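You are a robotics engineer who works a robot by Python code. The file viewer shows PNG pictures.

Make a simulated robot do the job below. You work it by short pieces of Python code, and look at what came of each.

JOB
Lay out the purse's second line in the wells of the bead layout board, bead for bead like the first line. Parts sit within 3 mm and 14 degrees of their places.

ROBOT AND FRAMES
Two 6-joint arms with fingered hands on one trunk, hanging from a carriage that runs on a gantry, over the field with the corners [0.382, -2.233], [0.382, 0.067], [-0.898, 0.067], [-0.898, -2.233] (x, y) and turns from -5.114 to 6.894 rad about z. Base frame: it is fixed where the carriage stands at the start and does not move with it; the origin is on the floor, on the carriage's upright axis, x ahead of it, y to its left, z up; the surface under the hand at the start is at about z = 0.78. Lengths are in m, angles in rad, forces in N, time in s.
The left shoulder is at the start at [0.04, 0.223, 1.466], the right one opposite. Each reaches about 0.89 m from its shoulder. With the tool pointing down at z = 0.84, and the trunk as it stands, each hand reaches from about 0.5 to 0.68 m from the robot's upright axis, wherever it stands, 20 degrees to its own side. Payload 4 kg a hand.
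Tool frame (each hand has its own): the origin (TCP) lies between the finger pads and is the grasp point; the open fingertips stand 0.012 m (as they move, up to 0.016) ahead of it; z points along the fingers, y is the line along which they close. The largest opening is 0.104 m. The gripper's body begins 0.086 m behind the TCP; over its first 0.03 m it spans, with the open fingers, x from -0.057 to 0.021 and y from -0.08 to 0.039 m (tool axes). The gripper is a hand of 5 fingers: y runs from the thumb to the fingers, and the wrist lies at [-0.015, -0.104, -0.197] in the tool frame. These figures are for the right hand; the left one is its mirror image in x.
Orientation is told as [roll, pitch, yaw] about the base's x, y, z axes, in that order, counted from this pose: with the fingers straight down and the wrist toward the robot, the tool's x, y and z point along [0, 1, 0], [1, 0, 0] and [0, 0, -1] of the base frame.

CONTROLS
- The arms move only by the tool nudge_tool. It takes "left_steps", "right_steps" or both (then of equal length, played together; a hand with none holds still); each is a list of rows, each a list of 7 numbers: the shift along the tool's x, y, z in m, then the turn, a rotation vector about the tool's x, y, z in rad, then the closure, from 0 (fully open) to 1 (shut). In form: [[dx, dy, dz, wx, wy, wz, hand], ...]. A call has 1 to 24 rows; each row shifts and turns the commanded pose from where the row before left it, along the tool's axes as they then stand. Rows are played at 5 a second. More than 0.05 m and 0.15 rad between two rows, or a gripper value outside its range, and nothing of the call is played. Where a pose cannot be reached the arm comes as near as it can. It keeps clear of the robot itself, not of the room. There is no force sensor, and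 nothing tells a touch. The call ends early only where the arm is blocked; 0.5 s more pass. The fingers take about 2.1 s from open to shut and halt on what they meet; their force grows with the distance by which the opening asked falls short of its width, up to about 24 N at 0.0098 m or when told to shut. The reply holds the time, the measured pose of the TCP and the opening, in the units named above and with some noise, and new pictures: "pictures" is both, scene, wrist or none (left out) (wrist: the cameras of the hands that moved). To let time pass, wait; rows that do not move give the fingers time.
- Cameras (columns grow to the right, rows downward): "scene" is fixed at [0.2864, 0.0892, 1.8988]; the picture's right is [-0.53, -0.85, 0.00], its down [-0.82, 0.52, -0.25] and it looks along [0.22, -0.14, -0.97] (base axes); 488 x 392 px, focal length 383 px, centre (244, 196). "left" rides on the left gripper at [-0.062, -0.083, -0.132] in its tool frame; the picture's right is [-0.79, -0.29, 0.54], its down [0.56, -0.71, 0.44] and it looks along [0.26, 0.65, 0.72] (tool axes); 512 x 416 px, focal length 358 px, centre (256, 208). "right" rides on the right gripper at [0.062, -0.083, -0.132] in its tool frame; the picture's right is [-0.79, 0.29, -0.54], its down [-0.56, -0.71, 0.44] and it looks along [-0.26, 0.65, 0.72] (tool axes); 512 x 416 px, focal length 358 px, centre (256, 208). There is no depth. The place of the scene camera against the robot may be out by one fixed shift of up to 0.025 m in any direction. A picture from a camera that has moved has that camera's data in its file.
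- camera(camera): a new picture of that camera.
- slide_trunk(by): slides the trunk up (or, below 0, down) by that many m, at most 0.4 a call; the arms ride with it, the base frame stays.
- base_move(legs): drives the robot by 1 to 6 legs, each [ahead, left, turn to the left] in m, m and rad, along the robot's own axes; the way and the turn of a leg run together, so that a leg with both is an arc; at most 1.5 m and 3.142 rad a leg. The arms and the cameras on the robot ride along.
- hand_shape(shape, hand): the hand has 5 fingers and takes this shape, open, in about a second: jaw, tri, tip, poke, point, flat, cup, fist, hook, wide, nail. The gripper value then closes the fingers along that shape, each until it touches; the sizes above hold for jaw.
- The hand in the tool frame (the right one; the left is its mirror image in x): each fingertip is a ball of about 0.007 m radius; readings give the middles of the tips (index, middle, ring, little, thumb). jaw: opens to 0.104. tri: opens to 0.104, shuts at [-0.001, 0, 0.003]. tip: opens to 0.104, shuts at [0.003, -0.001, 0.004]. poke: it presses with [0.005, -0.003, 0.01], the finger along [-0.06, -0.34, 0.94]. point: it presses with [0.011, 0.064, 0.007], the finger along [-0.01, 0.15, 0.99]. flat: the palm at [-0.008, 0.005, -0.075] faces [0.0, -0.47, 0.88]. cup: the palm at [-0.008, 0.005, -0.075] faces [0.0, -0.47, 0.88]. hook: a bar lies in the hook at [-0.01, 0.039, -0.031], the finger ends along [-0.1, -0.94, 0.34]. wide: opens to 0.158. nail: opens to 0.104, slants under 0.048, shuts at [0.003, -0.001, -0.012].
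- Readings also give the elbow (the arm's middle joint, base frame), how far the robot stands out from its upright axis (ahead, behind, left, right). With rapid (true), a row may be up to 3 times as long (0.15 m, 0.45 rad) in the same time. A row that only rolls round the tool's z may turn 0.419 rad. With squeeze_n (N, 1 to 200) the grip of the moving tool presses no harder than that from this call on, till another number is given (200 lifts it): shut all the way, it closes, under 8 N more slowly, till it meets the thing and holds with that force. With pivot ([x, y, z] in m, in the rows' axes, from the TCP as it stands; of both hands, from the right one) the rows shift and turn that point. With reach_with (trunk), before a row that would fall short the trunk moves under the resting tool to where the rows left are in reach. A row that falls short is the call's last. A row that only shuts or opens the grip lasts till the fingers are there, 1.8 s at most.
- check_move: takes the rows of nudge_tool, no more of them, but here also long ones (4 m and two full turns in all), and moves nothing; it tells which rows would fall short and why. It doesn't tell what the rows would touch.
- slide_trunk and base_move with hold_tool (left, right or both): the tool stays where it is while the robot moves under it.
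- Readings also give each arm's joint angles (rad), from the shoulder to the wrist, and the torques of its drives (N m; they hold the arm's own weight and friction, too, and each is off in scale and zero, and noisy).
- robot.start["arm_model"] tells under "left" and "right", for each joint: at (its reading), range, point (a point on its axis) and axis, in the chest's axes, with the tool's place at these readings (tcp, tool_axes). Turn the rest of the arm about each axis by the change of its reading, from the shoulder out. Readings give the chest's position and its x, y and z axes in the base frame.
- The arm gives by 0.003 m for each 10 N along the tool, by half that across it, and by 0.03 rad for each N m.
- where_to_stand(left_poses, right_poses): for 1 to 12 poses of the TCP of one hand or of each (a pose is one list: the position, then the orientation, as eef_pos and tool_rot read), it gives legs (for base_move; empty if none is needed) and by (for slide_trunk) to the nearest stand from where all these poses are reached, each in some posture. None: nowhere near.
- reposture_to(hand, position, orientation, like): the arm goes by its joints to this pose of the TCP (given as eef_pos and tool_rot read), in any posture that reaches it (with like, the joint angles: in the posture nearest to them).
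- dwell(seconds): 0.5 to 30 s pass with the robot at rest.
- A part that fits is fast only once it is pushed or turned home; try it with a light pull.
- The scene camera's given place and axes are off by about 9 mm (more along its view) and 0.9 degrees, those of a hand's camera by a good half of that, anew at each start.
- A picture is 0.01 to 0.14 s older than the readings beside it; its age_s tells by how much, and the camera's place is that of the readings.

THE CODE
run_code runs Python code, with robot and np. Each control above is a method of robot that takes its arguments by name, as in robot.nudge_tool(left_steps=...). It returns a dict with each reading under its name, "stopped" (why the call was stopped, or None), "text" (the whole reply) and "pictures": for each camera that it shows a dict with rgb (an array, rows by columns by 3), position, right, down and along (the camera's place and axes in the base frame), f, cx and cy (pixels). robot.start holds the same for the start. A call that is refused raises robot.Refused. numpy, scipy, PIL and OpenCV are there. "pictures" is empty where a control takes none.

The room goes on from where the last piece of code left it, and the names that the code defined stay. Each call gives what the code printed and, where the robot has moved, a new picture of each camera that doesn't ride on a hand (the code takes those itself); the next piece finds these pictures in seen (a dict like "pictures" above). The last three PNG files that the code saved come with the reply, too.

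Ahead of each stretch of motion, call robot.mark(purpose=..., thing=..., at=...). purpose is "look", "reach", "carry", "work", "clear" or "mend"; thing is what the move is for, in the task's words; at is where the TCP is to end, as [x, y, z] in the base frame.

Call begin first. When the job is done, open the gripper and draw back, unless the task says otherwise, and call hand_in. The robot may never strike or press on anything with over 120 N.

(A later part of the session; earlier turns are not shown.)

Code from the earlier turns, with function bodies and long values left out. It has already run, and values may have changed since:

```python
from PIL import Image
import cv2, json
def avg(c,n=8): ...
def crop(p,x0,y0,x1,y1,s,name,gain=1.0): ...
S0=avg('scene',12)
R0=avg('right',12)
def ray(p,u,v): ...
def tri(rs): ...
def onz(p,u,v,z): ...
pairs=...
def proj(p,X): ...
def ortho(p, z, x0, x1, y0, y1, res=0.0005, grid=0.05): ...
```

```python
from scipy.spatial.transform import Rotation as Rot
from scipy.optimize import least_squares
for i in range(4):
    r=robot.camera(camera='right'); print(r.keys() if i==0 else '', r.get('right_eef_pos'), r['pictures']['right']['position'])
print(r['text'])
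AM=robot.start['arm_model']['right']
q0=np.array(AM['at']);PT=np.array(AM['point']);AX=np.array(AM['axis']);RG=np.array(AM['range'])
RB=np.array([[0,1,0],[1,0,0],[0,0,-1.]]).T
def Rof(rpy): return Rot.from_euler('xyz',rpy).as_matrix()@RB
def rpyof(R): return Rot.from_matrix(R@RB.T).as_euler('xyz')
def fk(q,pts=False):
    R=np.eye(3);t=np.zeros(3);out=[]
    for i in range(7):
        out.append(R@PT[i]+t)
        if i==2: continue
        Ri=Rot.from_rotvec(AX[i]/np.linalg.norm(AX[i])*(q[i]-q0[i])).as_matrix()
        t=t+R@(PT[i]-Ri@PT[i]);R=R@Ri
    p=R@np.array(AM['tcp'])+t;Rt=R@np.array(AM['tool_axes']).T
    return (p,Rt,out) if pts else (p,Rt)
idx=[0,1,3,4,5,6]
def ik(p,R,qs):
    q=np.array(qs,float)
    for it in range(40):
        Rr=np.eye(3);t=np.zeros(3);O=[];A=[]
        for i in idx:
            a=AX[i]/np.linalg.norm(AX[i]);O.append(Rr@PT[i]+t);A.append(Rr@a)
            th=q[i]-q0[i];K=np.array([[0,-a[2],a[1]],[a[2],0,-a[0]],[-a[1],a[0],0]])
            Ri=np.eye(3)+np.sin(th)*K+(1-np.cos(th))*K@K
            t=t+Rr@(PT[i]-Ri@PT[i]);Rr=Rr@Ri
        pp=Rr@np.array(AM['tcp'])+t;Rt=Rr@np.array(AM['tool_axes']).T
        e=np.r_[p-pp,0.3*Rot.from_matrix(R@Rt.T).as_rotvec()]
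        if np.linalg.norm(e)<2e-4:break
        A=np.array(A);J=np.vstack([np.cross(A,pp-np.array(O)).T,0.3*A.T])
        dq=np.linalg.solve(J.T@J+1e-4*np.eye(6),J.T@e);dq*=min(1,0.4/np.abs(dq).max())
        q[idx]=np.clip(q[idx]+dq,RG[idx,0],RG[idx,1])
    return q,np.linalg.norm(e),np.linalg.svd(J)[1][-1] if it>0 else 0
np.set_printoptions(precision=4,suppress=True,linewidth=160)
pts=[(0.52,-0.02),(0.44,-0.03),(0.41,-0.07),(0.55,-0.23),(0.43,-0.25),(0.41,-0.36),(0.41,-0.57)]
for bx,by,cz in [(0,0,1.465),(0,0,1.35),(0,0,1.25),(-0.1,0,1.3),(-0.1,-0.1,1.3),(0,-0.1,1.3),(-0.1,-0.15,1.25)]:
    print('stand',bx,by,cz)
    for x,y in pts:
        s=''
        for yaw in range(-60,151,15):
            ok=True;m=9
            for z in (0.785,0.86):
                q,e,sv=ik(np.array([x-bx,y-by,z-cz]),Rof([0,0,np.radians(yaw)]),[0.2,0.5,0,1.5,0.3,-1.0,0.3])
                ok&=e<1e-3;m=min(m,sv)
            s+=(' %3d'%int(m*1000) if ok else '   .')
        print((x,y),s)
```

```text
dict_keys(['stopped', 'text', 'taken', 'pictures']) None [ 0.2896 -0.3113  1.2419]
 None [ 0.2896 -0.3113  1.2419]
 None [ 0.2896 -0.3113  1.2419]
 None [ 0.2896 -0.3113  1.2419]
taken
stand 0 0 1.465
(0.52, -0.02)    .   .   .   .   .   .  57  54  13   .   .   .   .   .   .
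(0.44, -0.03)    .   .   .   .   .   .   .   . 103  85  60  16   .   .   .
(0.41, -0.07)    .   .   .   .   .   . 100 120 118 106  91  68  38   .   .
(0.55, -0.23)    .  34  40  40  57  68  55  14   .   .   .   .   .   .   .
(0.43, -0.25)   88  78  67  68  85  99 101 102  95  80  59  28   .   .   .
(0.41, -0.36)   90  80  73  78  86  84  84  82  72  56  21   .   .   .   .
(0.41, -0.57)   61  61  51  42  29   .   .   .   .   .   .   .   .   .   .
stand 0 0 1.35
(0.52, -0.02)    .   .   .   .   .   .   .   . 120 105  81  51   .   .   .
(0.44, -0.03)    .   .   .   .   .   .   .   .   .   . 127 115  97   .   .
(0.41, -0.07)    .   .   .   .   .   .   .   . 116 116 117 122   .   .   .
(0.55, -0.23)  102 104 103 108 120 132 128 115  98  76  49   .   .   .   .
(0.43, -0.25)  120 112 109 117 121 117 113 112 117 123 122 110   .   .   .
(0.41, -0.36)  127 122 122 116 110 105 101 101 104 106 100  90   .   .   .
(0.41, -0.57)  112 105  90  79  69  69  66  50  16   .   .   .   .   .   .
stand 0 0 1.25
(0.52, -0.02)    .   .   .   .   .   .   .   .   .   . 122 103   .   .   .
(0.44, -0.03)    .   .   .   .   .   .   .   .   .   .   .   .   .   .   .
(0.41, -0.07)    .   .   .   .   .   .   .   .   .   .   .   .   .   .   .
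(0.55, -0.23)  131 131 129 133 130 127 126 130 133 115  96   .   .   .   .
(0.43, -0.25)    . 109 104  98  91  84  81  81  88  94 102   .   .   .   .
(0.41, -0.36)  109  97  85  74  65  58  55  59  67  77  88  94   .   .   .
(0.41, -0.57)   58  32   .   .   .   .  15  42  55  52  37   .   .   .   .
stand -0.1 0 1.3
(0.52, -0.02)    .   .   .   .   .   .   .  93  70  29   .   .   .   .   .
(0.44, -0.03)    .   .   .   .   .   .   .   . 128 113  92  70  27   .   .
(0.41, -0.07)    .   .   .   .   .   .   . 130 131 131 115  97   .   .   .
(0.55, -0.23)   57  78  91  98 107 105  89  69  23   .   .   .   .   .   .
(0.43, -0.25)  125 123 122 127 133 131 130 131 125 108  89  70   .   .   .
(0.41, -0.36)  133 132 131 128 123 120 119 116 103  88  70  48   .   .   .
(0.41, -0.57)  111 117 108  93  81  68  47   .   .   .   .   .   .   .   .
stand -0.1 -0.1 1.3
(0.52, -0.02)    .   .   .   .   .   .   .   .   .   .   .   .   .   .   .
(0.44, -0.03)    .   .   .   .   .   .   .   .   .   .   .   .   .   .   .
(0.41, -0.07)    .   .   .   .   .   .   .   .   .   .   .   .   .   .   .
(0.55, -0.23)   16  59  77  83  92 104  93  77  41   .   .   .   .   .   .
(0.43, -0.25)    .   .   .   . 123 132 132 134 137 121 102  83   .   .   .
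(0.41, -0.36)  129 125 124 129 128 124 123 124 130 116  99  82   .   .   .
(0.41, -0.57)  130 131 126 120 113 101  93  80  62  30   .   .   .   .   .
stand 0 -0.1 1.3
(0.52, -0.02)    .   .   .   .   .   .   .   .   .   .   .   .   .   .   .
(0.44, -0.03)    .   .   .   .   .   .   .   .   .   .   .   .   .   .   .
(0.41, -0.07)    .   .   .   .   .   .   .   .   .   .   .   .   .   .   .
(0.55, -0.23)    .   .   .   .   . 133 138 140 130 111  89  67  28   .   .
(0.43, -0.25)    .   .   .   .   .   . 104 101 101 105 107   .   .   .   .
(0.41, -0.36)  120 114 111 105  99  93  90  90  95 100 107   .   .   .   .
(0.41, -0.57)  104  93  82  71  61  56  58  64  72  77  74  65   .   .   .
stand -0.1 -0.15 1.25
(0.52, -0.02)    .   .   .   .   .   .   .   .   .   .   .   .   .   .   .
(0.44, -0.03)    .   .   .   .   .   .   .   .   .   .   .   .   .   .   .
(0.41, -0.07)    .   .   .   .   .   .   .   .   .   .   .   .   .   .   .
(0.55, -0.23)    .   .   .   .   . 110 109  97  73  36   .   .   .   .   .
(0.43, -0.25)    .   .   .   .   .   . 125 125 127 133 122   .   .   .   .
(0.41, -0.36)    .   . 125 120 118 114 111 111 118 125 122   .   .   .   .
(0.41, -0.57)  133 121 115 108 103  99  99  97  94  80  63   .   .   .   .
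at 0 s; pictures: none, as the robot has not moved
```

```python
B0={'G1':(0.523,-0.020,40),'R1':(0.529,-0.055,-20),'R2':(0.535,-0.092,-20),'R3':(0.540,-0.129,35),'R4':(0.545,-0.165,90),'G2':(0.551,-0.202,0),'R5':(0.556,-0.239,50),
'R6':(0.486,-0.025,20),'R7':(0.497,-0.098,-30),'G3':(0.508,-0.171,90),'R8':(0.465,-0.140,-20),'R9':(0.470,-0.176,-80),'G4':(0.427,-0.146,-5),'R10':(0.4325,-0.182,-65),'R11':(0.438,-0.2185,-65),'R12':(0.444,-0.256,25),
'K2':(0.448,-0.03,None),'W2':(0.416,-0.072,None)}
import time,itertools
def reach(st,x,y,yaw,zs=(0.78,0.85),lean=0):
    bx,by,h,cz=st;Rh=Rot.from_euler('z',-np.radians(h)).as_matrix();m=9
    q=[0.2,0.5,0,1.5,0.3,-1.0,0.3]
    for z in zs:
        q,e,sv=ik(Rh@np.array([x-bx,y-by,z-cz]),Rh@Rof([0,0,np.radians(yaw)])@Rot.from_euler('y',lean,degrees=True).as_matrix(),q)
        if e>1e-3:return -1
        m=min(m,sv,0.5*np.min(np.minimum(q-RG[:,0],RG[:,1]-q)[idx]))
    return m
def score(st):
    out={}
    for k,(x,y,a) in B0.items():
        ys=[a+90,a-90] if a is not None else [45,90]
        out[k]=max(reach(st,x-0.007,y+0.003,yw) for yw in ys if -100<yw<150 or len(ys)==2)
    for y in (-0.36,-0.57):
        for yaw in (0,90): out[(y,yaw)]=reach(st,0.41,y,yaw)
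    return out
t=time.time();res=[]
for st in itertools.product([0,0.05,0.1],[0,0.06],[0,15,30],[1.3,1.36]):
    o=score(st);res.append((sum(v<0.02 for v in o.values()),st,[k for k,v in o.items() if v<0.02]))
for r in sorted(res,key=lambda r:r[0])[:15]:print(r)
print(time.time()-t)
```

```text
(np.int64(2), (0, 0, 15, 1.36), [(-0.57, 0), (-0.57, 90)])
(np.int64(2), (0, 0.06, 0, 1.36), ['G1', (-0.57, 90)])
(np.int64(2), (0, 0.06, 15, 1.36), [(-0.57, 0), (-0.57, 90)])
(np.int64(3), (0.05, 0, 15, 1.36), ['G1', (-0.57, 0), (-0.57, 90)])
(np.int64(3), (0.05, 0.06, 0, 1.36), ['G1', 'R3', (-0.57, 90)])
(np.int64(4), (0, 0, 0, 1.3), ['R3', 'R6', 'K2', (-0.57, 90)])
(np.int64(4), (0, 0, 0, 1.36), ['G1', 'R3', 'K2', (-0.57, 90)])
(np.int64(4), (0, 0, 15, 1.3), ['G1', 'R6', (-0.36, 0), (-0.57, 0)])
(np.int64(4), (0, 0, 30, 1.36), [(-0.36, 0), (-0.36, 90), (-0.57, 0), (-0.57, 90)])
(np.int64(4), (0, 0.06, 0, 1.3), ['G1', 'R3', 'R6', (-0.57, 90)])
(np.int64(4), (0.05, 0, 30, 1.36), [(-0.36, 0), (-0.36, 90), (-0.57, 0), (-0.57, 90)])
(np.int64(4), (0.05, 0.06, 15, 1.36), ['G1', (-0.36, 0), (-0.57, 0), (-0.57, 90)])
(np.int64(4), (0.1, 0, 15, 1.36), ['G1', 'R3', (-0.36, 90), (-0.57, 0)])
(np.int64(4), (0.1, 0, 30, 1.36), [(-0.36, 0), (-0.36, 90), (-0.57, 0), (-0.57, 90)])
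(np.int64(5), (0, 0, 30, 1.3), ['R11', (-0.36, 0), (-0.36, 90), (-0.57, 0), (-0.57, 90)])
7.509259939193726
at 0 s; pictures: none, as the robot has not moved
```

```python
Image.fromarray(ortho(S0,0.78,-0.3,0.9,-0.6,0.9,0.0012,0.1)).save('a.png')
def score2(st):
    out={}
    for k,(x,y,a) in B0.items():
        ys=[a+90,a-90] if a is not None else [45,90]
        out[k]=max(reach(st,x-0.007,y+0.003,yw) for yw in ys)
    for y in (-0.36,-0.39,-0.415,-0.45,-0.475,-0.505,-0.53,-0.565):
        out[(y,90)]=reach(st,0.41,y,90)
    for y in (-0.375,-0.435,-0.49,-0.55):
        out[(y,0)]=min(reach(st,0.39,y,0),reach(st,0.425,y,0))
    return out
res=[]
for st in itertools.product([-0.04,0,0.04],[0,0.06],[0,5,10],[1.34,1.38]):
    o=score2(st);res.append((sum(v<0.02 for v in o.values()),st,[k for k,v in o.items() if v<0.02]))
for r in sorted(res,key=lambda r:r[0])[:12]:print(r)
for st in [(0,0,0,1.35),(0,-0.03,0,1.35),(0.03,-0.03,0,1.35),(0,-0.05,0,1.35),(0,0,-5,1.35)]:
    print(st,[k for k,v in score2(st).items() if v<0.02])
```

```text
(np.int64(2), (0, 0, 5, 1.34), ['G1', (-0.565, 90)])
(np.int64(2), (0.04, 0, 5, 1.38), [(-0.53, 90), (-0.565, 90)])
(np.int64(3), (0, 0, 10, 1.34), [(-0.565, 90), (-0.49, 0), (-0.55, 0)])
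(np.int64(3), (0, 0, 10, 1.38), ['G1', (-0.53, 90), (-0.565, 90)])
(np.int64(3), (0.04, 0, 10, 1.38), [(-0.565, 90), (-0.49, 0), (-0.55, 0)])
(np.int64(4), (-0.04, 0, 10, 1.34), ['G1', (-0.53, 90), (-0.565, 90), (-0.55, 0)])
(np.int64(4), (0.04, 0.06, 5, 1.38), [(-0.475, 90), (-0.505, 90), (-0.53, 90), (-0.565, 90)])
(np.int64(5), (-0.04, 0, 5, 1.34), ['G1', 'R3', (-0.505, 90), (-0.53, 90), (-0.565, 90)])
(np.int64(5), (-0.04, 0, 10, 1.38), ['G1', (-0.475, 90), (-0.505, 90), (-0.53, 90), (-0.565, 90)])
(np.int64(5), (0, 0, 0, 1.34), ['G1', 'R3', 'K2', (-0.53, 90), (-0.565, 90)])
(np.int64(5), (0, 0, 0, 1.38), ['G1', 'R3', (-0.505, 90), (-0.53, 90), (-0.565, 90)])
(np.int64(5), (0, 0, 5, 1.38), ['G1', 'R3', (-0.505, 90), (-0.53, 90), (-0.565, 90)])
(0, 0, 0, 1.35) ['G1', 'R3', 'K2', (-0.53, 90), (-0.565, 90)]
(0, -0.03, 0, 1.35) ['G1', 'R3', 'R4', 'R6', 'G3', 'R9', 'R12', 'K2', 'W2', (-0.565, 90)]
(0.03, -0.03, 0, 1.35) ['G1', 'R1', 'R4', 'R6', 'G3', 'R9', 'R12', 'K2', 'W2']
(0, -0.05, 0, 1.35) ['G1', 'R1', 'R3', 'R4', 'R6', 'R7', 'G3', 'R9', 'R10', 'R12', 'K2', 'W2', (-0.565, 90)]
(0, 0, -5, 1.35) ['G1', 'R1', 'R3', 'R4', 'R6', 'G3', 'R9', 'R12', 'K2', 'W2', (-0.505, 90), (-0.53, 90), (-0.565, 90)]
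at 0 s; pictures: a.png
```

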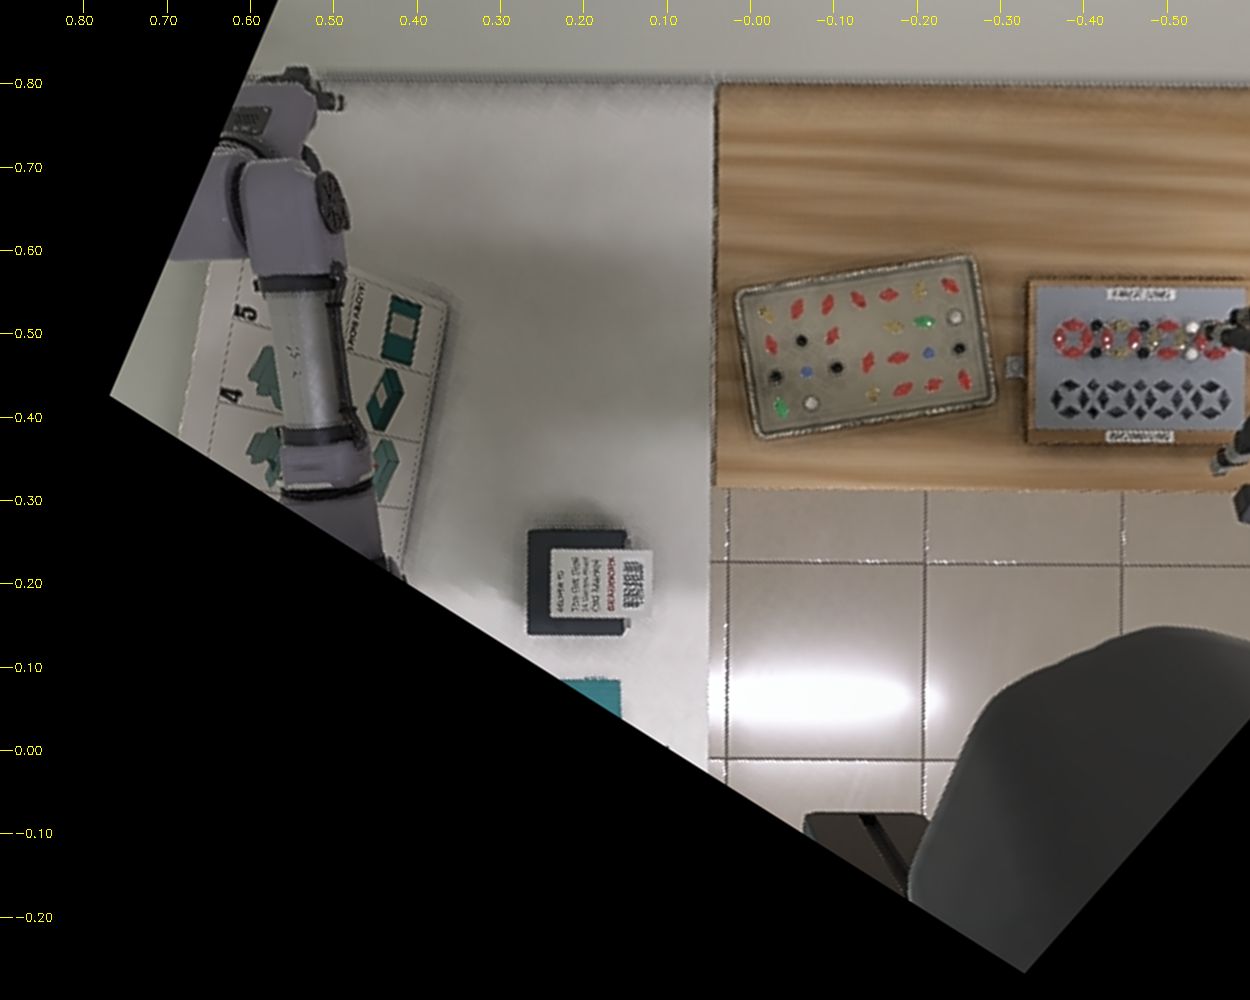

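```python
def P6(x,y,z,yaw): return [x,y,z,0,0,float(np.radians(yaw))]
poses=[P6(0.516,-0.017,0.78,130),P6(0.533,-0.126,0.78,125),P6(0.538,-0.162,0.78,0),P6(0.50,-0.168,0.83,0),P6(0.463,-0.173,0.83,10),P6(0.44,-0.027,0.83,80),P6(0.48,-0.022,0.83,110),P6(0.437,-0.253,0.83,115),
P6(0.41,-0.565,0.79,90),P6(0.39,-0.55,0.84,0),P6(0.39,-0.375,0.84,0),P6(0.55,-0.236,0.78,-40)]
r=robot.where_to_stand(right_poses=poses);print(r['text'])
r=robot.where_to_stand(right_poses=poses[:8]+poses[9:]);print(r['text'])
r=robot.where_to_stand(right_poses=poses[1:]);print(r['text'])
for bx in (0.02,0.04):
  for h in (3,5,7):
    for cz in (1.30,1.33,1.36,1.39):
        st=(bx,0,h,cz);print(st,[k for k,v in score2(st).items() if v<0.02])
```

```text
legs: None
by: None
legs: [[0.15, 0.0671, 0.0]]
by: -0.1
legs: None
by: None
(0.02, 0, 3, 1.3) ['G1', 'R3', 'R6', 'K2', 'W2', (-0.435, 0), (-0.49, 0), (-0.55, 0)]
(0.02, 0, 3, 1.33) ['R3', 'K2', (-0.565, 90), (-0.55, 0)]
(0.02, 0, 3, 1.36) ['G1', (-0.53, 90), (-0.565, 90)]
(0.02, 0, 3, 1.39) ['G1', 'R3', (-0.505, 90), (-0.53, 90), (-0.565, 90)]
(0.02, 0, 5, 1.3) ['G1', 'R3', 'R6', 'K2', (-0.435, 0), (-0.49, 0), (-0.55, 0)]
(0.02, 0, 5, 1.33) ['G1', 'R3', (-0.565, 90), (-0.49, 0), (-0.55, 0)]
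(0.02, 0, 5, 1.36) [(-0.565, 90)]
(0.02, 0, 5, 1.39) ['G1', 'R3', (-0.505, 90), (-0.53, 90), (-0.565, 90)]
(0.02, 0, 7, 1.3) ['G1', 'R3', 'R6', (-0.435, 0), (-0.49, 0), (-0.55, 0)]
(0.02, 0, 7, 1.33) ['G1', 'R3', (-0.565, 90), (-0.435, 0), (-0.49, 0), (-0.55, 0)]
(0.02, 0, 7, 1.36) [(-0.565, 90), (-0.55, 0)]
(0.02, 0, 7, 1.39) ['G1', 'R3', (-0.53, 90), (-0.565, 90)]
(0.04, 0, 3, 1.3) ['G1', 'R3', 'R6', 'K2', 'W2', (-0.435, 0), (-0.49, 0), (-0.55, 0)]
(0.04, 0, 3, 1.33) ['G1', 'R3', 'K2', (-0.49, 0), (-0.55, 0)]
(0.04, 0, 3, 1.36) ['R3', 'K2', (-0.565, 90)]
(0.04, 0, 3, 1.39) ['G1', (-0.53, 90), (-0.565, 90)]
(0.04, 0, 5, 1.3) ['G1', 'R3', 'R6', 'K2', 'W2', (-0.435, 0), (-0.49, 0), (-0.55, 0)]
(0.04, 0, 5, 1.33) ['G1', 'R3', 'K2', (-0.49, 0), (-0.55, 0)]
(0.04, 0, 5, 1.36) ['R3', (-0.565, 90), (-0.55, 0)]
(0.04, 0, 5, 1.39) [(-0.53, 90), (-0.565, 90)]
(0.04, 0, 7, 1.3) ['G1', 'R3', 'R6', (-0.375, 0), (-0.435, 0), (-0.49, 0), (-0.55, 0)]
(0.04, 0, 7, 1.33) ['G1', 'R3', (-0.435, 0), (-0.49, 0), (-0.55, 0)]
(0.04, 0, 7, 1.36) ['R3', (-0.565, 90), (-0.49, 0), (-0.55, 0)]
(0.04, 0, 7, 1.39) [(-0.53, 90), (-0.565, 90)]
at 0 s; pictures: scene
```

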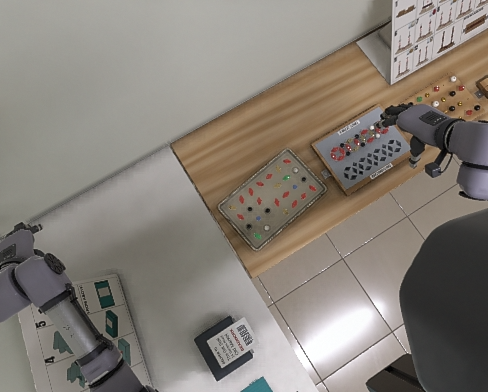

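```python
LOG=[]
def snap(r,tag,n=3,save=True):
    p=avg('right',n); p.pop('all'); p['r']={k:v for k,v in r.items() if k not in('pictures','text')}; p['tag']=tag
    LOG.append(p)
    if save: Image.fromarray(p['rgb'].astype(np.uint8)).resize((1024,832),Image.BICUBIC).save(f'v{len(LOG)-1}.png')
    return p
def brief(r): print('t',r['clock'],'stop',r['stopped'],'pos',r['right_eef_pos'],'rot',r['right_tool_rot'],'w',r['right_width'],'chest',r['chest position'])
R0['r']={k:v for k,v in robot.start.items() if k not in('pictures','text')};R0['tag']='start';LOG.append(R0)
robot.mark(purpose='reach',thing='beads in the tray',at=[0.424,-0.336,1.005])
r=robot.hand_shape(shape='tip',hand='right');print(r['text']);snap(r,'tip')
r=robot.base_move(legs=[[0.02,0,0.087]],hold_tool='left');print(r['text']);snap(r,'base')
r=robot.slide_trunk(by=-0.105,hold_tool='left');print(r['text']);snap(r,'trunk')
```

```text
clock: 0.9
left_eef_pos: [0.5928, 0.4251, 1.0304]
left_tool_rot: [0.0, -0.001, -0.002]
left_width: 0.1036
left_shape: jaw
left_fingertips: [[-0.0114, 0.058, 0.0026], [0.0103, 0.0586, 0.0041], [0.0317, 0.0589, -0.0002], [0.0548, 0.0554, -0.0184], [-0.0001, -0.0589, 0.0026]]
left_joint angles: [0.377, 0.38, 0.0, 1.438, 0.398, -1.178, -0.052]
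left_joint torques: [13.64, 7.73, -0.84, 7.45, -0.84, 0.64, 0.08]
left_elbow: [0.1858, 0.3513, 1.18]
right_eef_pos: [0.3719, -0.3705, 1.109]
right_tool_rot: [0.001, 0.0, 0.001]
right_width: 0.0991
right_shape: tip
right_fingertips: [[0.0116, 0.0571, 0.0028], [-0.0093, -0.0041, -0.043], [-0.0261, -0.0064, -0.0503], [-0.042, -0.0098, -0.0552], [-0.0004, -0.0589, 0.0023]]
right_joint angles: [-0.625, 1.229, 0.0, 2.395, 0.347, -0.956, 1.009]
right_joint torques: [5.15, 9.04, 0.91, 4.61, -1.17, 0.47, 0.06]
right_elbow: [-0.0042, -0.5473, 1.3573]
trunk travel left (down, up): [-0.639, 0.161]
robot x, y, heading: [-0.0019, 0.001, -0.0]
stands out: [0.668, 0.094, 0.487, 0.627]
chest position: [0.0001, 0.0009, 1.4652]
chest axes: [[1.0, 0.0, 0.0], [0.0, 1.0, 0.0], [0.0, 0.0, 1.0]]
clock: 2.5
left_eef_pos: [0.5917, 0.4226, 1.0313]
left_tool_rot: [0.0, -0.001, -0.002]
left_width: 0.1036
left_shape: jaw
left_fingertips: [[-0.0114, 0.058, 0.0026], [0.0103, 0.0586, 0.0041], [0.0317, 0.0589, -0.0002], [0.0548, 0.0554, -0.0184], [-0.0001, -0.0589, 0.0026]]
left_joint angles: [0.414, 0.271, 0.0, 1.436, 0.335, -1.213, -0.126]
left_joint torques: [14.36, 5.86, -1.35, 8.0, -0.86, 0.55, 0.14]
left_elbow: [0.1928, 0.3325, 1.1762]
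right_eef_pos: [0.4214, -0.3384, 1.1097]
right_tool_rot: [0.0, 0.0, 0.085]
right_width: 0.1038
right_shape: tip
right_fingertips: [[0.0111, 0.0584, 0.0027], [-0.01, -0.0039, -0.0469], [-0.0255, -0.0061, -0.0539], [-0.0425, -0.0095, -0.0619], [0.0, -0.0602, 0.0021]]
right_joint angles: [-0.625, 1.229, 0.0, 2.395, 0.347, -0.956, 1.009]
right_joint torques: [4.83, 9.03, 0.97, 4.64, -1.22, 0.44, 0.02]
right_elbow: [0.0616, -0.5428, 1.3563]
trunk travel left (down, up): [-0.639, 0.161]
robot x, y, heading: [0.0206, -0.0009, 0.086]
stands out: [0.684, 0.094, 0.434, 0.627]
chest position: [0.0195, -0.0002, 1.4666]
chest axes: [[0.9964, 0.0847, 0.0], [-0.0847, 0.9964, 0.0], [0.0, 0.0, 1.0]]
clock: 4.6
left_eef_pos: [0.5932, 0.4225, 1.0314]
left_tool_rot: [0.0, -0.002, 0.0]
left_width: 0.1036
left_shape: jaw
left_fingertips: [[-0.0114, 0.058, 0.0026], [0.0103, 0.0586, 0.0041], [0.0317, 0.0589, -0.0002], [0.0548, 0.0554, -0.0184], [-0.0001, -0.0589, 0.0026]]
left_joint angles: [0.508, 0.316, 0.0, 1.634, 0.365, -1.492, -0.052]
left_joint torques: [15.32, 6.77, -1.03, 7.08, -0.69, 0.58, 0.07]
left_elbow: [0.2149, 0.3497, 1.0898]
right_eef_pos: [0.4222, -0.3367, 1.0046]
right_tool_rot: [0.0, 0.0, 0.085]
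right_width: 0.1038
right_shape: tip
right_fingertips: [[0.0111, 0.0584, 0.0027], [-0.01, -0.0039, -0.0469], [-0.0255, -0.0061, -0.0539], [-0.0425, -0.0095, -0.0619], [0.0, -0.0602, 0.0021]]
right_joint angles: [-0.625, 1.232, 0.0, 2.396, 0.349, -0.956, 1.011]
right_joint torques: [5.14, 9.87, 0.88, 4.54, -1.15, 0.46, 0.02]
right_elbow: [0.0637, -0.5435, 1.2491]
trunk travel left (down, up): [-0.534, 0.266]
robot x, y, heading: [0.0207, -0.0009, 0.086]
stands out: [0.684, 0.094, 0.433, 0.627]
chest position: [0.0198, 0.0011, 1.3593]
chest axes: [[0.9964, 0.0848, 0.0], [-0.0848, 0.9964, 0.0], [0.0, 0.0, 1.0]]
at 5 s; pictures: scene, v1.png, v2.png, v3.png
```

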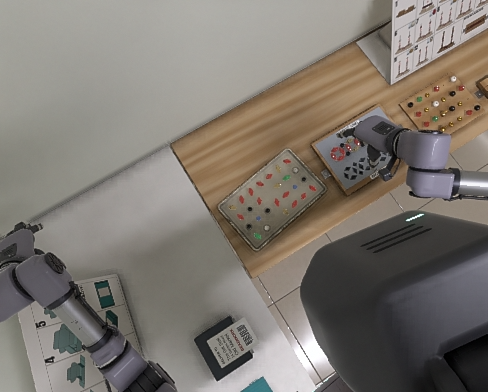

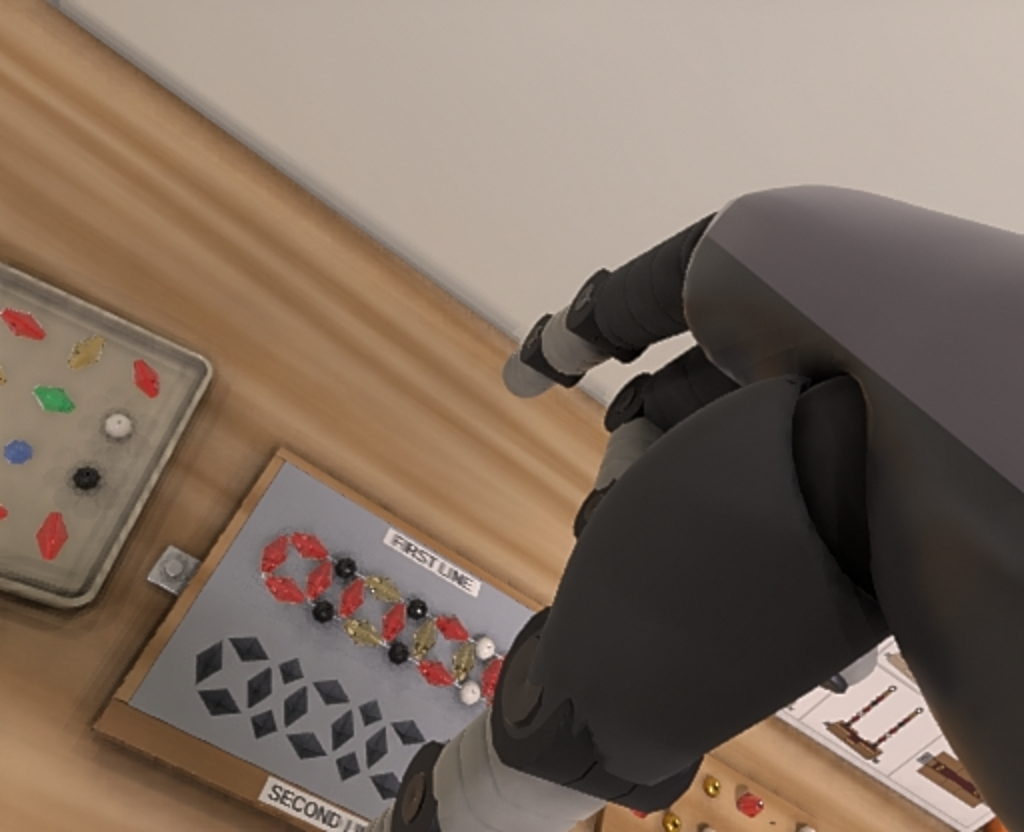

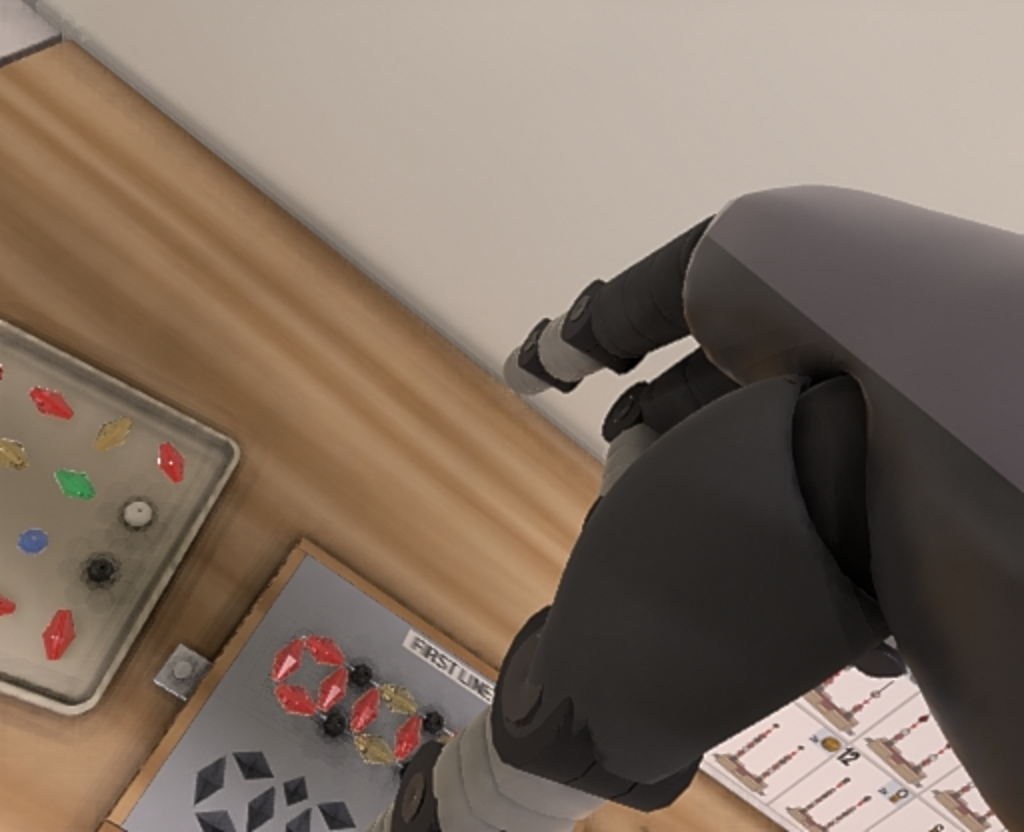

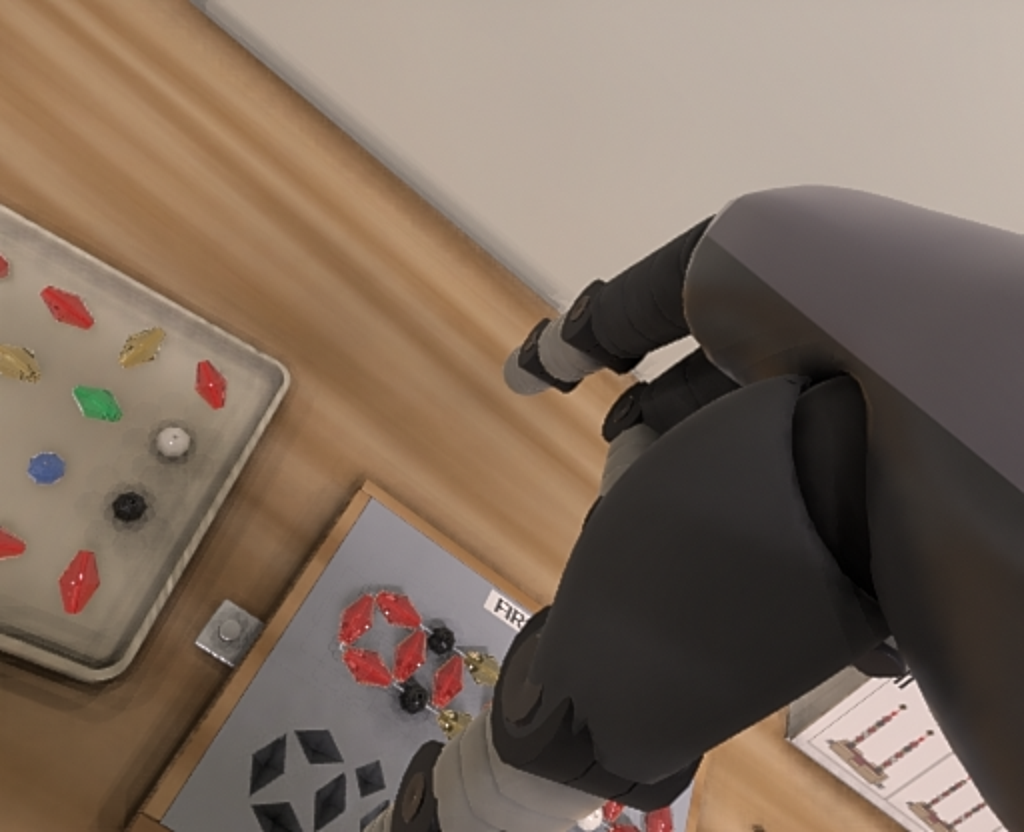

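```python
from scipy.ndimage import map_coordinates, gaussian_filter
def toolpose(p):
    r=p['r'];return np.array(r['right_eef_pos']),Rof(r['right_tool_rot'])
for p in LOG:
    t,R=toolpose(p);print(p['tag'],R.T@(p['position']-t),R.T@p['right'],R.T@p['down'],R.T@p['along'])
CP0=np.array([0.062,-0.083,-0.132])
Cs=np.mean([toolpose(p)[1].T@np.stack([p['right'],p['down'],p['along']],1) for p in LOG],0)
U,_,Vt=np.linalg.svd(Cs);CR0=U@Vt;print(CR0.T)
# board model
def wells(b):
    bx,by,bz,th,Pp,ax,ay,L,W,D=b;out={}
    for u in range(4):
        yc=(1.5-u)*Pp
        out[f'C{2*u+1}']=((0,yc+ay),(L,W));out[f'C{2*u+2}']=((0,yc-ay),(L,W))
        out[f'F{u+1}']=((ax,yc),(W,L));out[f'N{u+1}']=((-ax,yc),(W,L))
        if u<3:
            out[f'f{u+1}']=((ax,yc-Pp/2),(D,D));out[f'n{u+1}']=((-ax,yc-Pp/2),(D,D))
    Rz=Rot.from_euler('z',th).as_matrix();res={}
    for k,((x,y),(hx,hy)) in out.items():
        Q=np.array([[x+hx,y,0],[x,y+hy,0],[x-hx,y,0],[x,y-hy,0]])
        res[k]=Q@Rz.T+np.array([bx,by,bz])
    return res
BD=np.array([0.4065,-0.4615,0.79,0,0.0573,0.0163,0.0163,0.0135,0.008,0.0088])
def show(p,polys,name,box=None,s=4,pts=None):
    x0,y0,x1,y1=box or (0,0,p['rgb'].shape[1],p['rgb'].shape[0])
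    im=np.array(Image.fromarray(np.clip(p['rgb'][y0:y1,x0:x1],0,255).astype(np.uint8)).resize(((x1-x0)*s,(y1-y0)*s),Image.BICUBIC))
    for uv in polys:
        cv2.polylines(im,[((np.asarray(uv)-[x0,y0])*s*16-8).astype(np.int32)],True,(0,255,255),1,cv2.LINE_AA,4)
    for u in (pts if pts is not None else []):
        cv2.circle(im,tuple(((np.asarray(u)-[x0,y0])*s).astype(int)),2,(255,255,0),-1)
    if name:Image.fromarray(im).save(name)
    return im
for i in (0,2,3):
    show(LOG[i],[proj(LOG[i],Q) for Q in wells(BD).values()],f'v{i}.png',(40,240,300,416),4)
```

```text
start [ 0.0594 -0.0822 -0.1328] [-0.7891  0.2858 -0.5437] [-0.5565 -0.7071  0.4361] [-0.2599  0.6467  0.7171]
tip [ 0.0594 -0.0822 -0.1328] [-0.7891  0.2855 -0.5439] [-0.5565 -0.7072  0.4361] [-0.2602  0.6468  0.7169]
base [ 0.0615 -0.0837 -0.1326] [-0.7878  0.289  -0.5442] [-0.5593 -0.7055  0.4352] [-0.2582  0.6471  0.7173]
trunk [ 0.0609 -0.0824 -0.1308] [-0.7888  0.2879 -0.5431] [-0.5582 -0.7054  0.4367] [-0.2574  0.6477  0.7171]
[[-0.7887  0.287  -0.5437]
 [-0.5577 -0.7063  0.436 ]
 [-0.2589  0.6471  0.7171]]
at 5 s; pictures: v0.png, v2.png, v3.png
```

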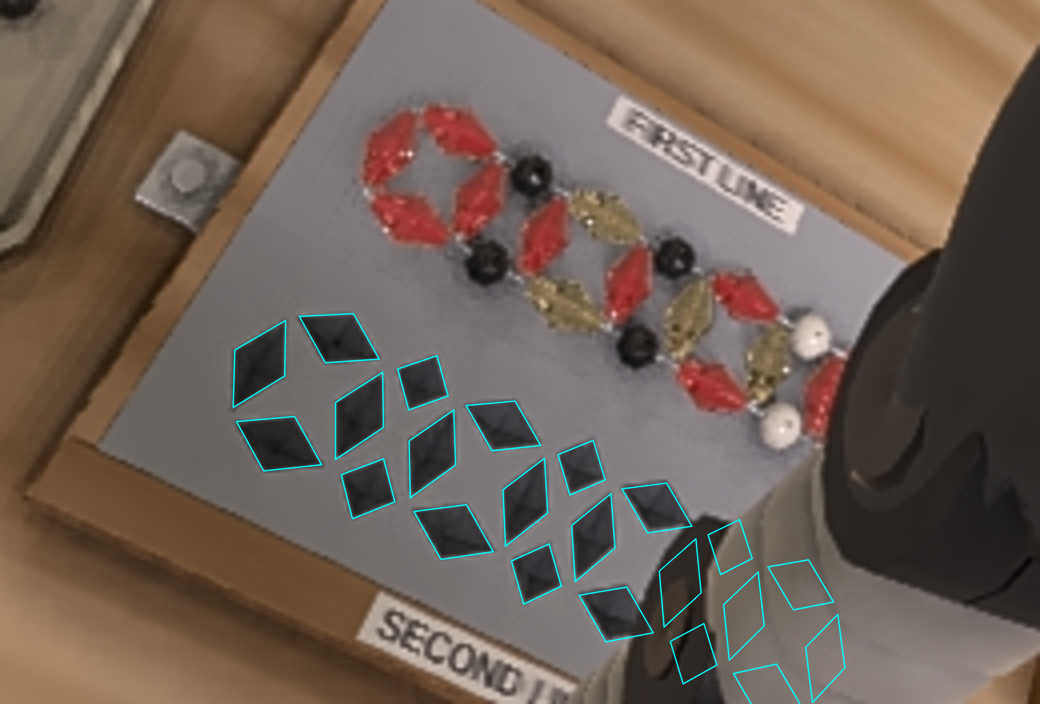

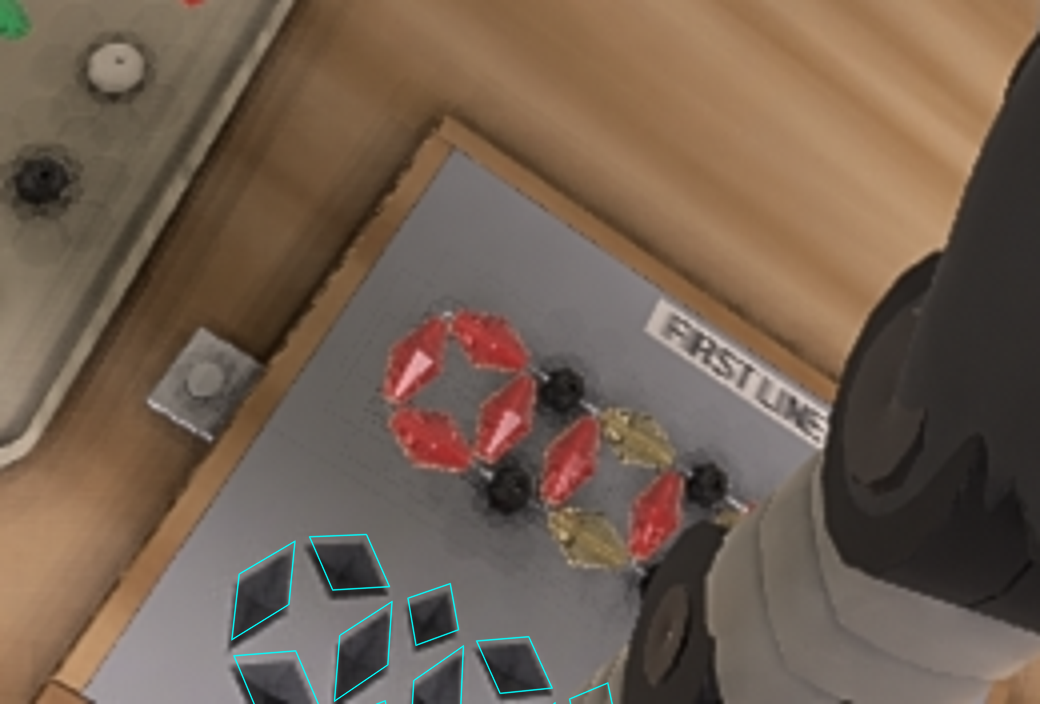

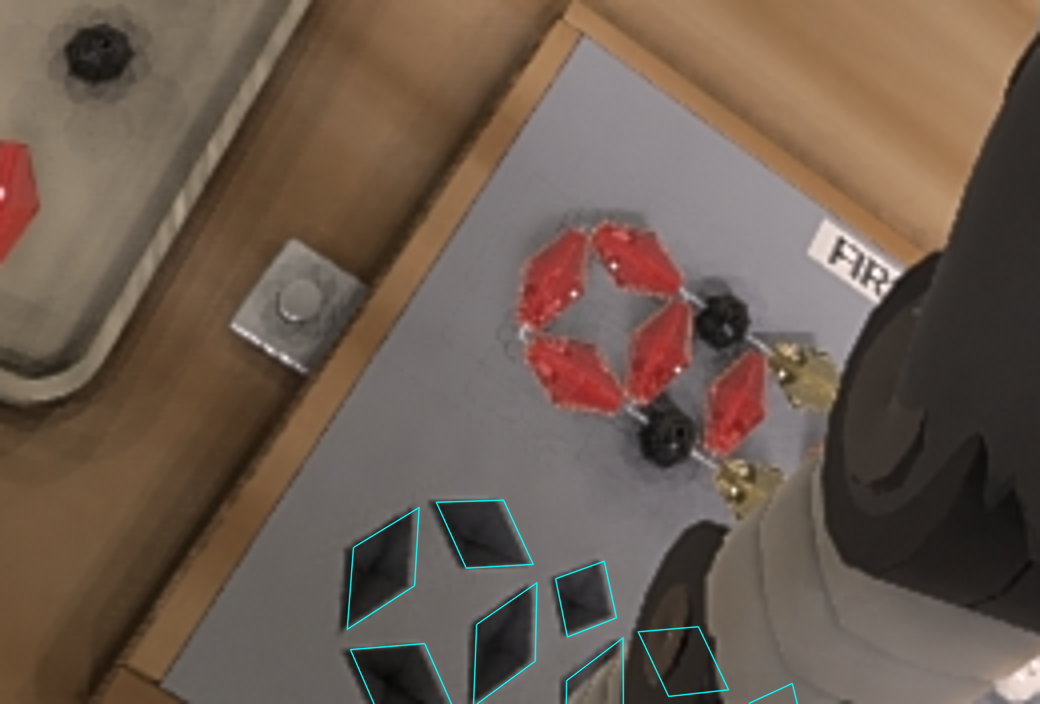

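```python
from scipy.spatial.transform import Slerp
CMD={'p':np.array([0.4219,-0.3374,1.0042]),'R':Rof([0,0,0.085]),'c':0.0}
def Ryaw(yaw,lean=0,roll=0):
    return Rof([0,0,np.radians(yaw)])@Rot.from_euler('y',lean,degrees=True).as_matrix()@Rot.from_euler('x',roll,degrees=True).as_matrix()
def rows_from(poses):
    p,R=CMD['p'],CMD['R'];rows=[]
    for q,Q,c in poses:
        rows.append([*map(float,R.T@(q-p)),*map(float,Rot.from_matrix(R.T@Q).as_rotvec()),float(c)]);p,R=q,Q
    return rows
def seg(p1,R1,c1=None,v=0.035,w=0.13,start=None,n=None,ease=True):
    p0,R0_,c0=start or (CMD['p'],CMD['R'],CMD['c']);c1=c0 if c1 is None else c1;p1=np.array(p1,float)
    rv=Rot.from_matrix(R0_.T@R1).as_rotvec()
    n=n or max(1,int(np.ceil(max(np.linalg.norm(p1-p0)/v,np.linalg.norm(rv)/w,abs(c1-c0)/0.12))))
    return [(p0+(p1-p0)*s,R0_@Rot.from_rotvec(rv*s).as_matrix(),c0+(c1-c0)*s) for s in np.arange(1,n+1)/n]
HIST=[]
def play(poses,**kw):
    rows=rows_from(poses)
    r=robot.nudge_tool(right_steps=rows,**kw)
    CMD['p'],CMD['R'],CMD['c']=poses[-1]
    r['cmd']=(CMD['p'].copy(),CMD['R'].copy(),CMD['c'])
    e=np.array(r['right_eef_pos'])-CMD['p'];er=Rot.from_matrix(Rof(r['right_tool_rot'])@CMD['R'].T).as_rotvec()
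    HIST.append((CMD['p'].copy(),rpyof(CMD['R']),e,er))
    print('t',r['clock'],'stop',r['stopped'],'cmd',CMD['p'],'err mm',(e*1000).round(1),'rot',(er*1000).round(0),'w',r['right_width'],'tips',r['right_fingertips'][0],r['right_fingertips'][4],'cz',r['chest position'][2])
    extra=[l for l in r['text'].split('\n') if l.split(':')[0] not in r]
    if extra:print(extra)
    return r
def chk(poses):
    r=robot.check_move(right_steps=rows_from(poses));print(r['text']);return r
robot.mark(purpose='reach',thing='black bead',at=[0.474,-0.245,0.785])
a=seg([0.44,-0.30,0.93],Ryaw(17),0.45);b=seg([0.465,-0.26,0.86],Ryaw(32),0.76,start=a[-1])
chk(a+b)
r=play(a);snap(r,'a1')
r=play(b);snap(r,'a2');print(r['text'])
```

```text
every row is in reach
right fingertips at the last pose, as now bent (base frame): [[0.508, -0.221, 0.857], [0.467, -0.272, 0.908], [0.473, -0.287, 0.916], [0.479, -0.302, 0.923], [0.414, -0.293, 0.859]]
t 6.0 stop None cmd [ 0.44 -0.3   0.93] err mm [ 1.1 -0.7 -0.3] rot [-0. -2.  2.] w 0.0629 tips [0.0089, 0.037, 0.0045] [-0.0007, -0.0383, 0.0031] cz 1.3617
t 7.1 stop None cmd [ 0.465 -0.26   0.86 ] err mm [-0.4 -0.5  1.7] rot [-4.  1.  1.] w 0.0271 tips [0.0062, 0.0194, 0.0047] [0.0002, -0.0213, 0.0027] cz 1.3617
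clock: 7.1
left_eef_pos: [0.5926, 0.4237, 1.0301]
left_tool_rot: [0.0, -0.001, -0.002]
left_width: 0.1036
left_shape: jaw
left_fingertips: [[-0.0114, 0.058, 0.0026], [0.0103, 0.0586, 0.0041], [0.0317, 0.0589, -0.0002], [0.0548, 0.0554, -0.0184], [-0.0001, -0.0589, 0.0026]]
left_joint angles: [0.504, 0.316, 0.0, 1.632, 0.363, -1.489, -0.052]
left_joint torques: [15.01, 6.76, -1.06, 7.07, -0.63, 0.62, 0.07]
left_elbow: [0.2168, 0.347, 1.0881]
right_eef_pos: [0.4646, -0.2605, 0.8617]
right_tool_rot: [-0.003, 0.003, 0.56]
right_width: 0.0271
right_shape: tip
right_fingertips: [[0.0062, 0.0194, 0.0047], [-0.01, -0.0039, -0.0469], [-0.0255, -0.0061, -0.0539], [-0.0425, -0.0095, -0.0619], [0.0002, -0.0213, 0.0027]]
right_joint angles: [-0.155, 0.305, 0.0, 1.967, 0.536, -1.189, -0.375]
right_joint torques: [7.62, 3.81, 0.68, 8.06, -0.55, 0.59, 0.02]
right_elbow: [0.0659, -0.327, 1.0318]
right joints allow a turn about the tool's z of: [1.571, -1.396]
trunk travel left (down, up): [-0.534, 0.266]
robot x, y, heading: [0.0207, -0.0008, 0.086]
stands out: [0.684, 0.094, 0.432, 0.402]
chest position: [0.0198, 0.0005, 1.3617]
chest axes: [[0.9964, 0.0848, 0.0], [-0.0848, 0.9964, -0.0001], [0.0, 0.0001, 1.0]]
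at 7 s; pictures: scene, v4.png, v5.png
```

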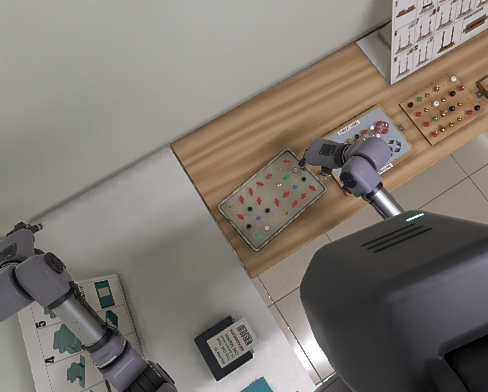

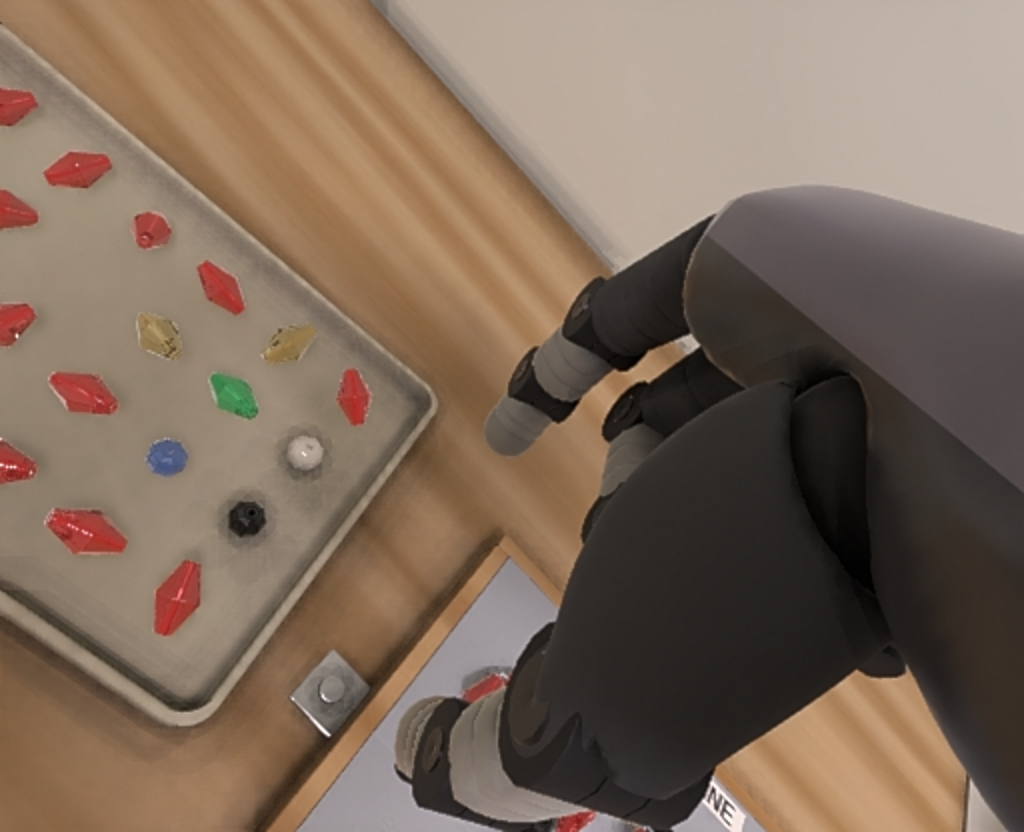

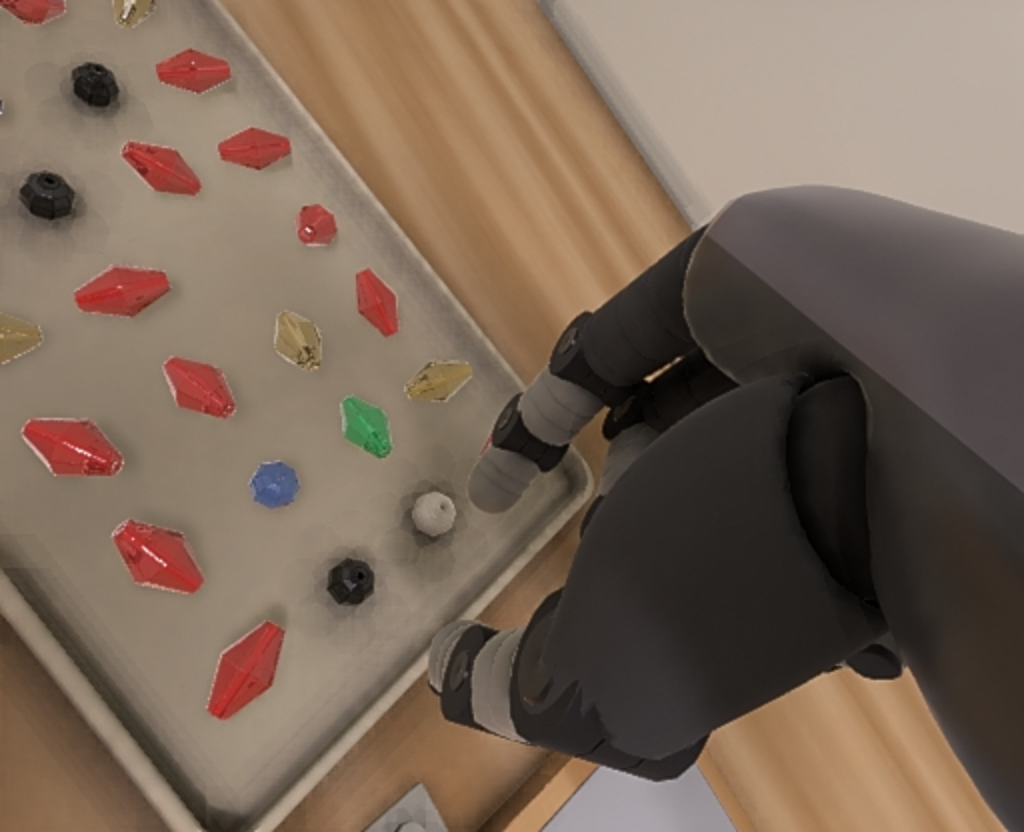

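```python
crop(LOG[5],0,160,290,380,5,'a.png',1.3)
crop(LOG[5],0,0,250,200,6,'b.png',1.3)
S1=avg('scene',8);crop(S1,340,100,420,180,12,'c.png',1.2)
```

```text
at 7 s; pictures: a.png, b.png, c.png
```

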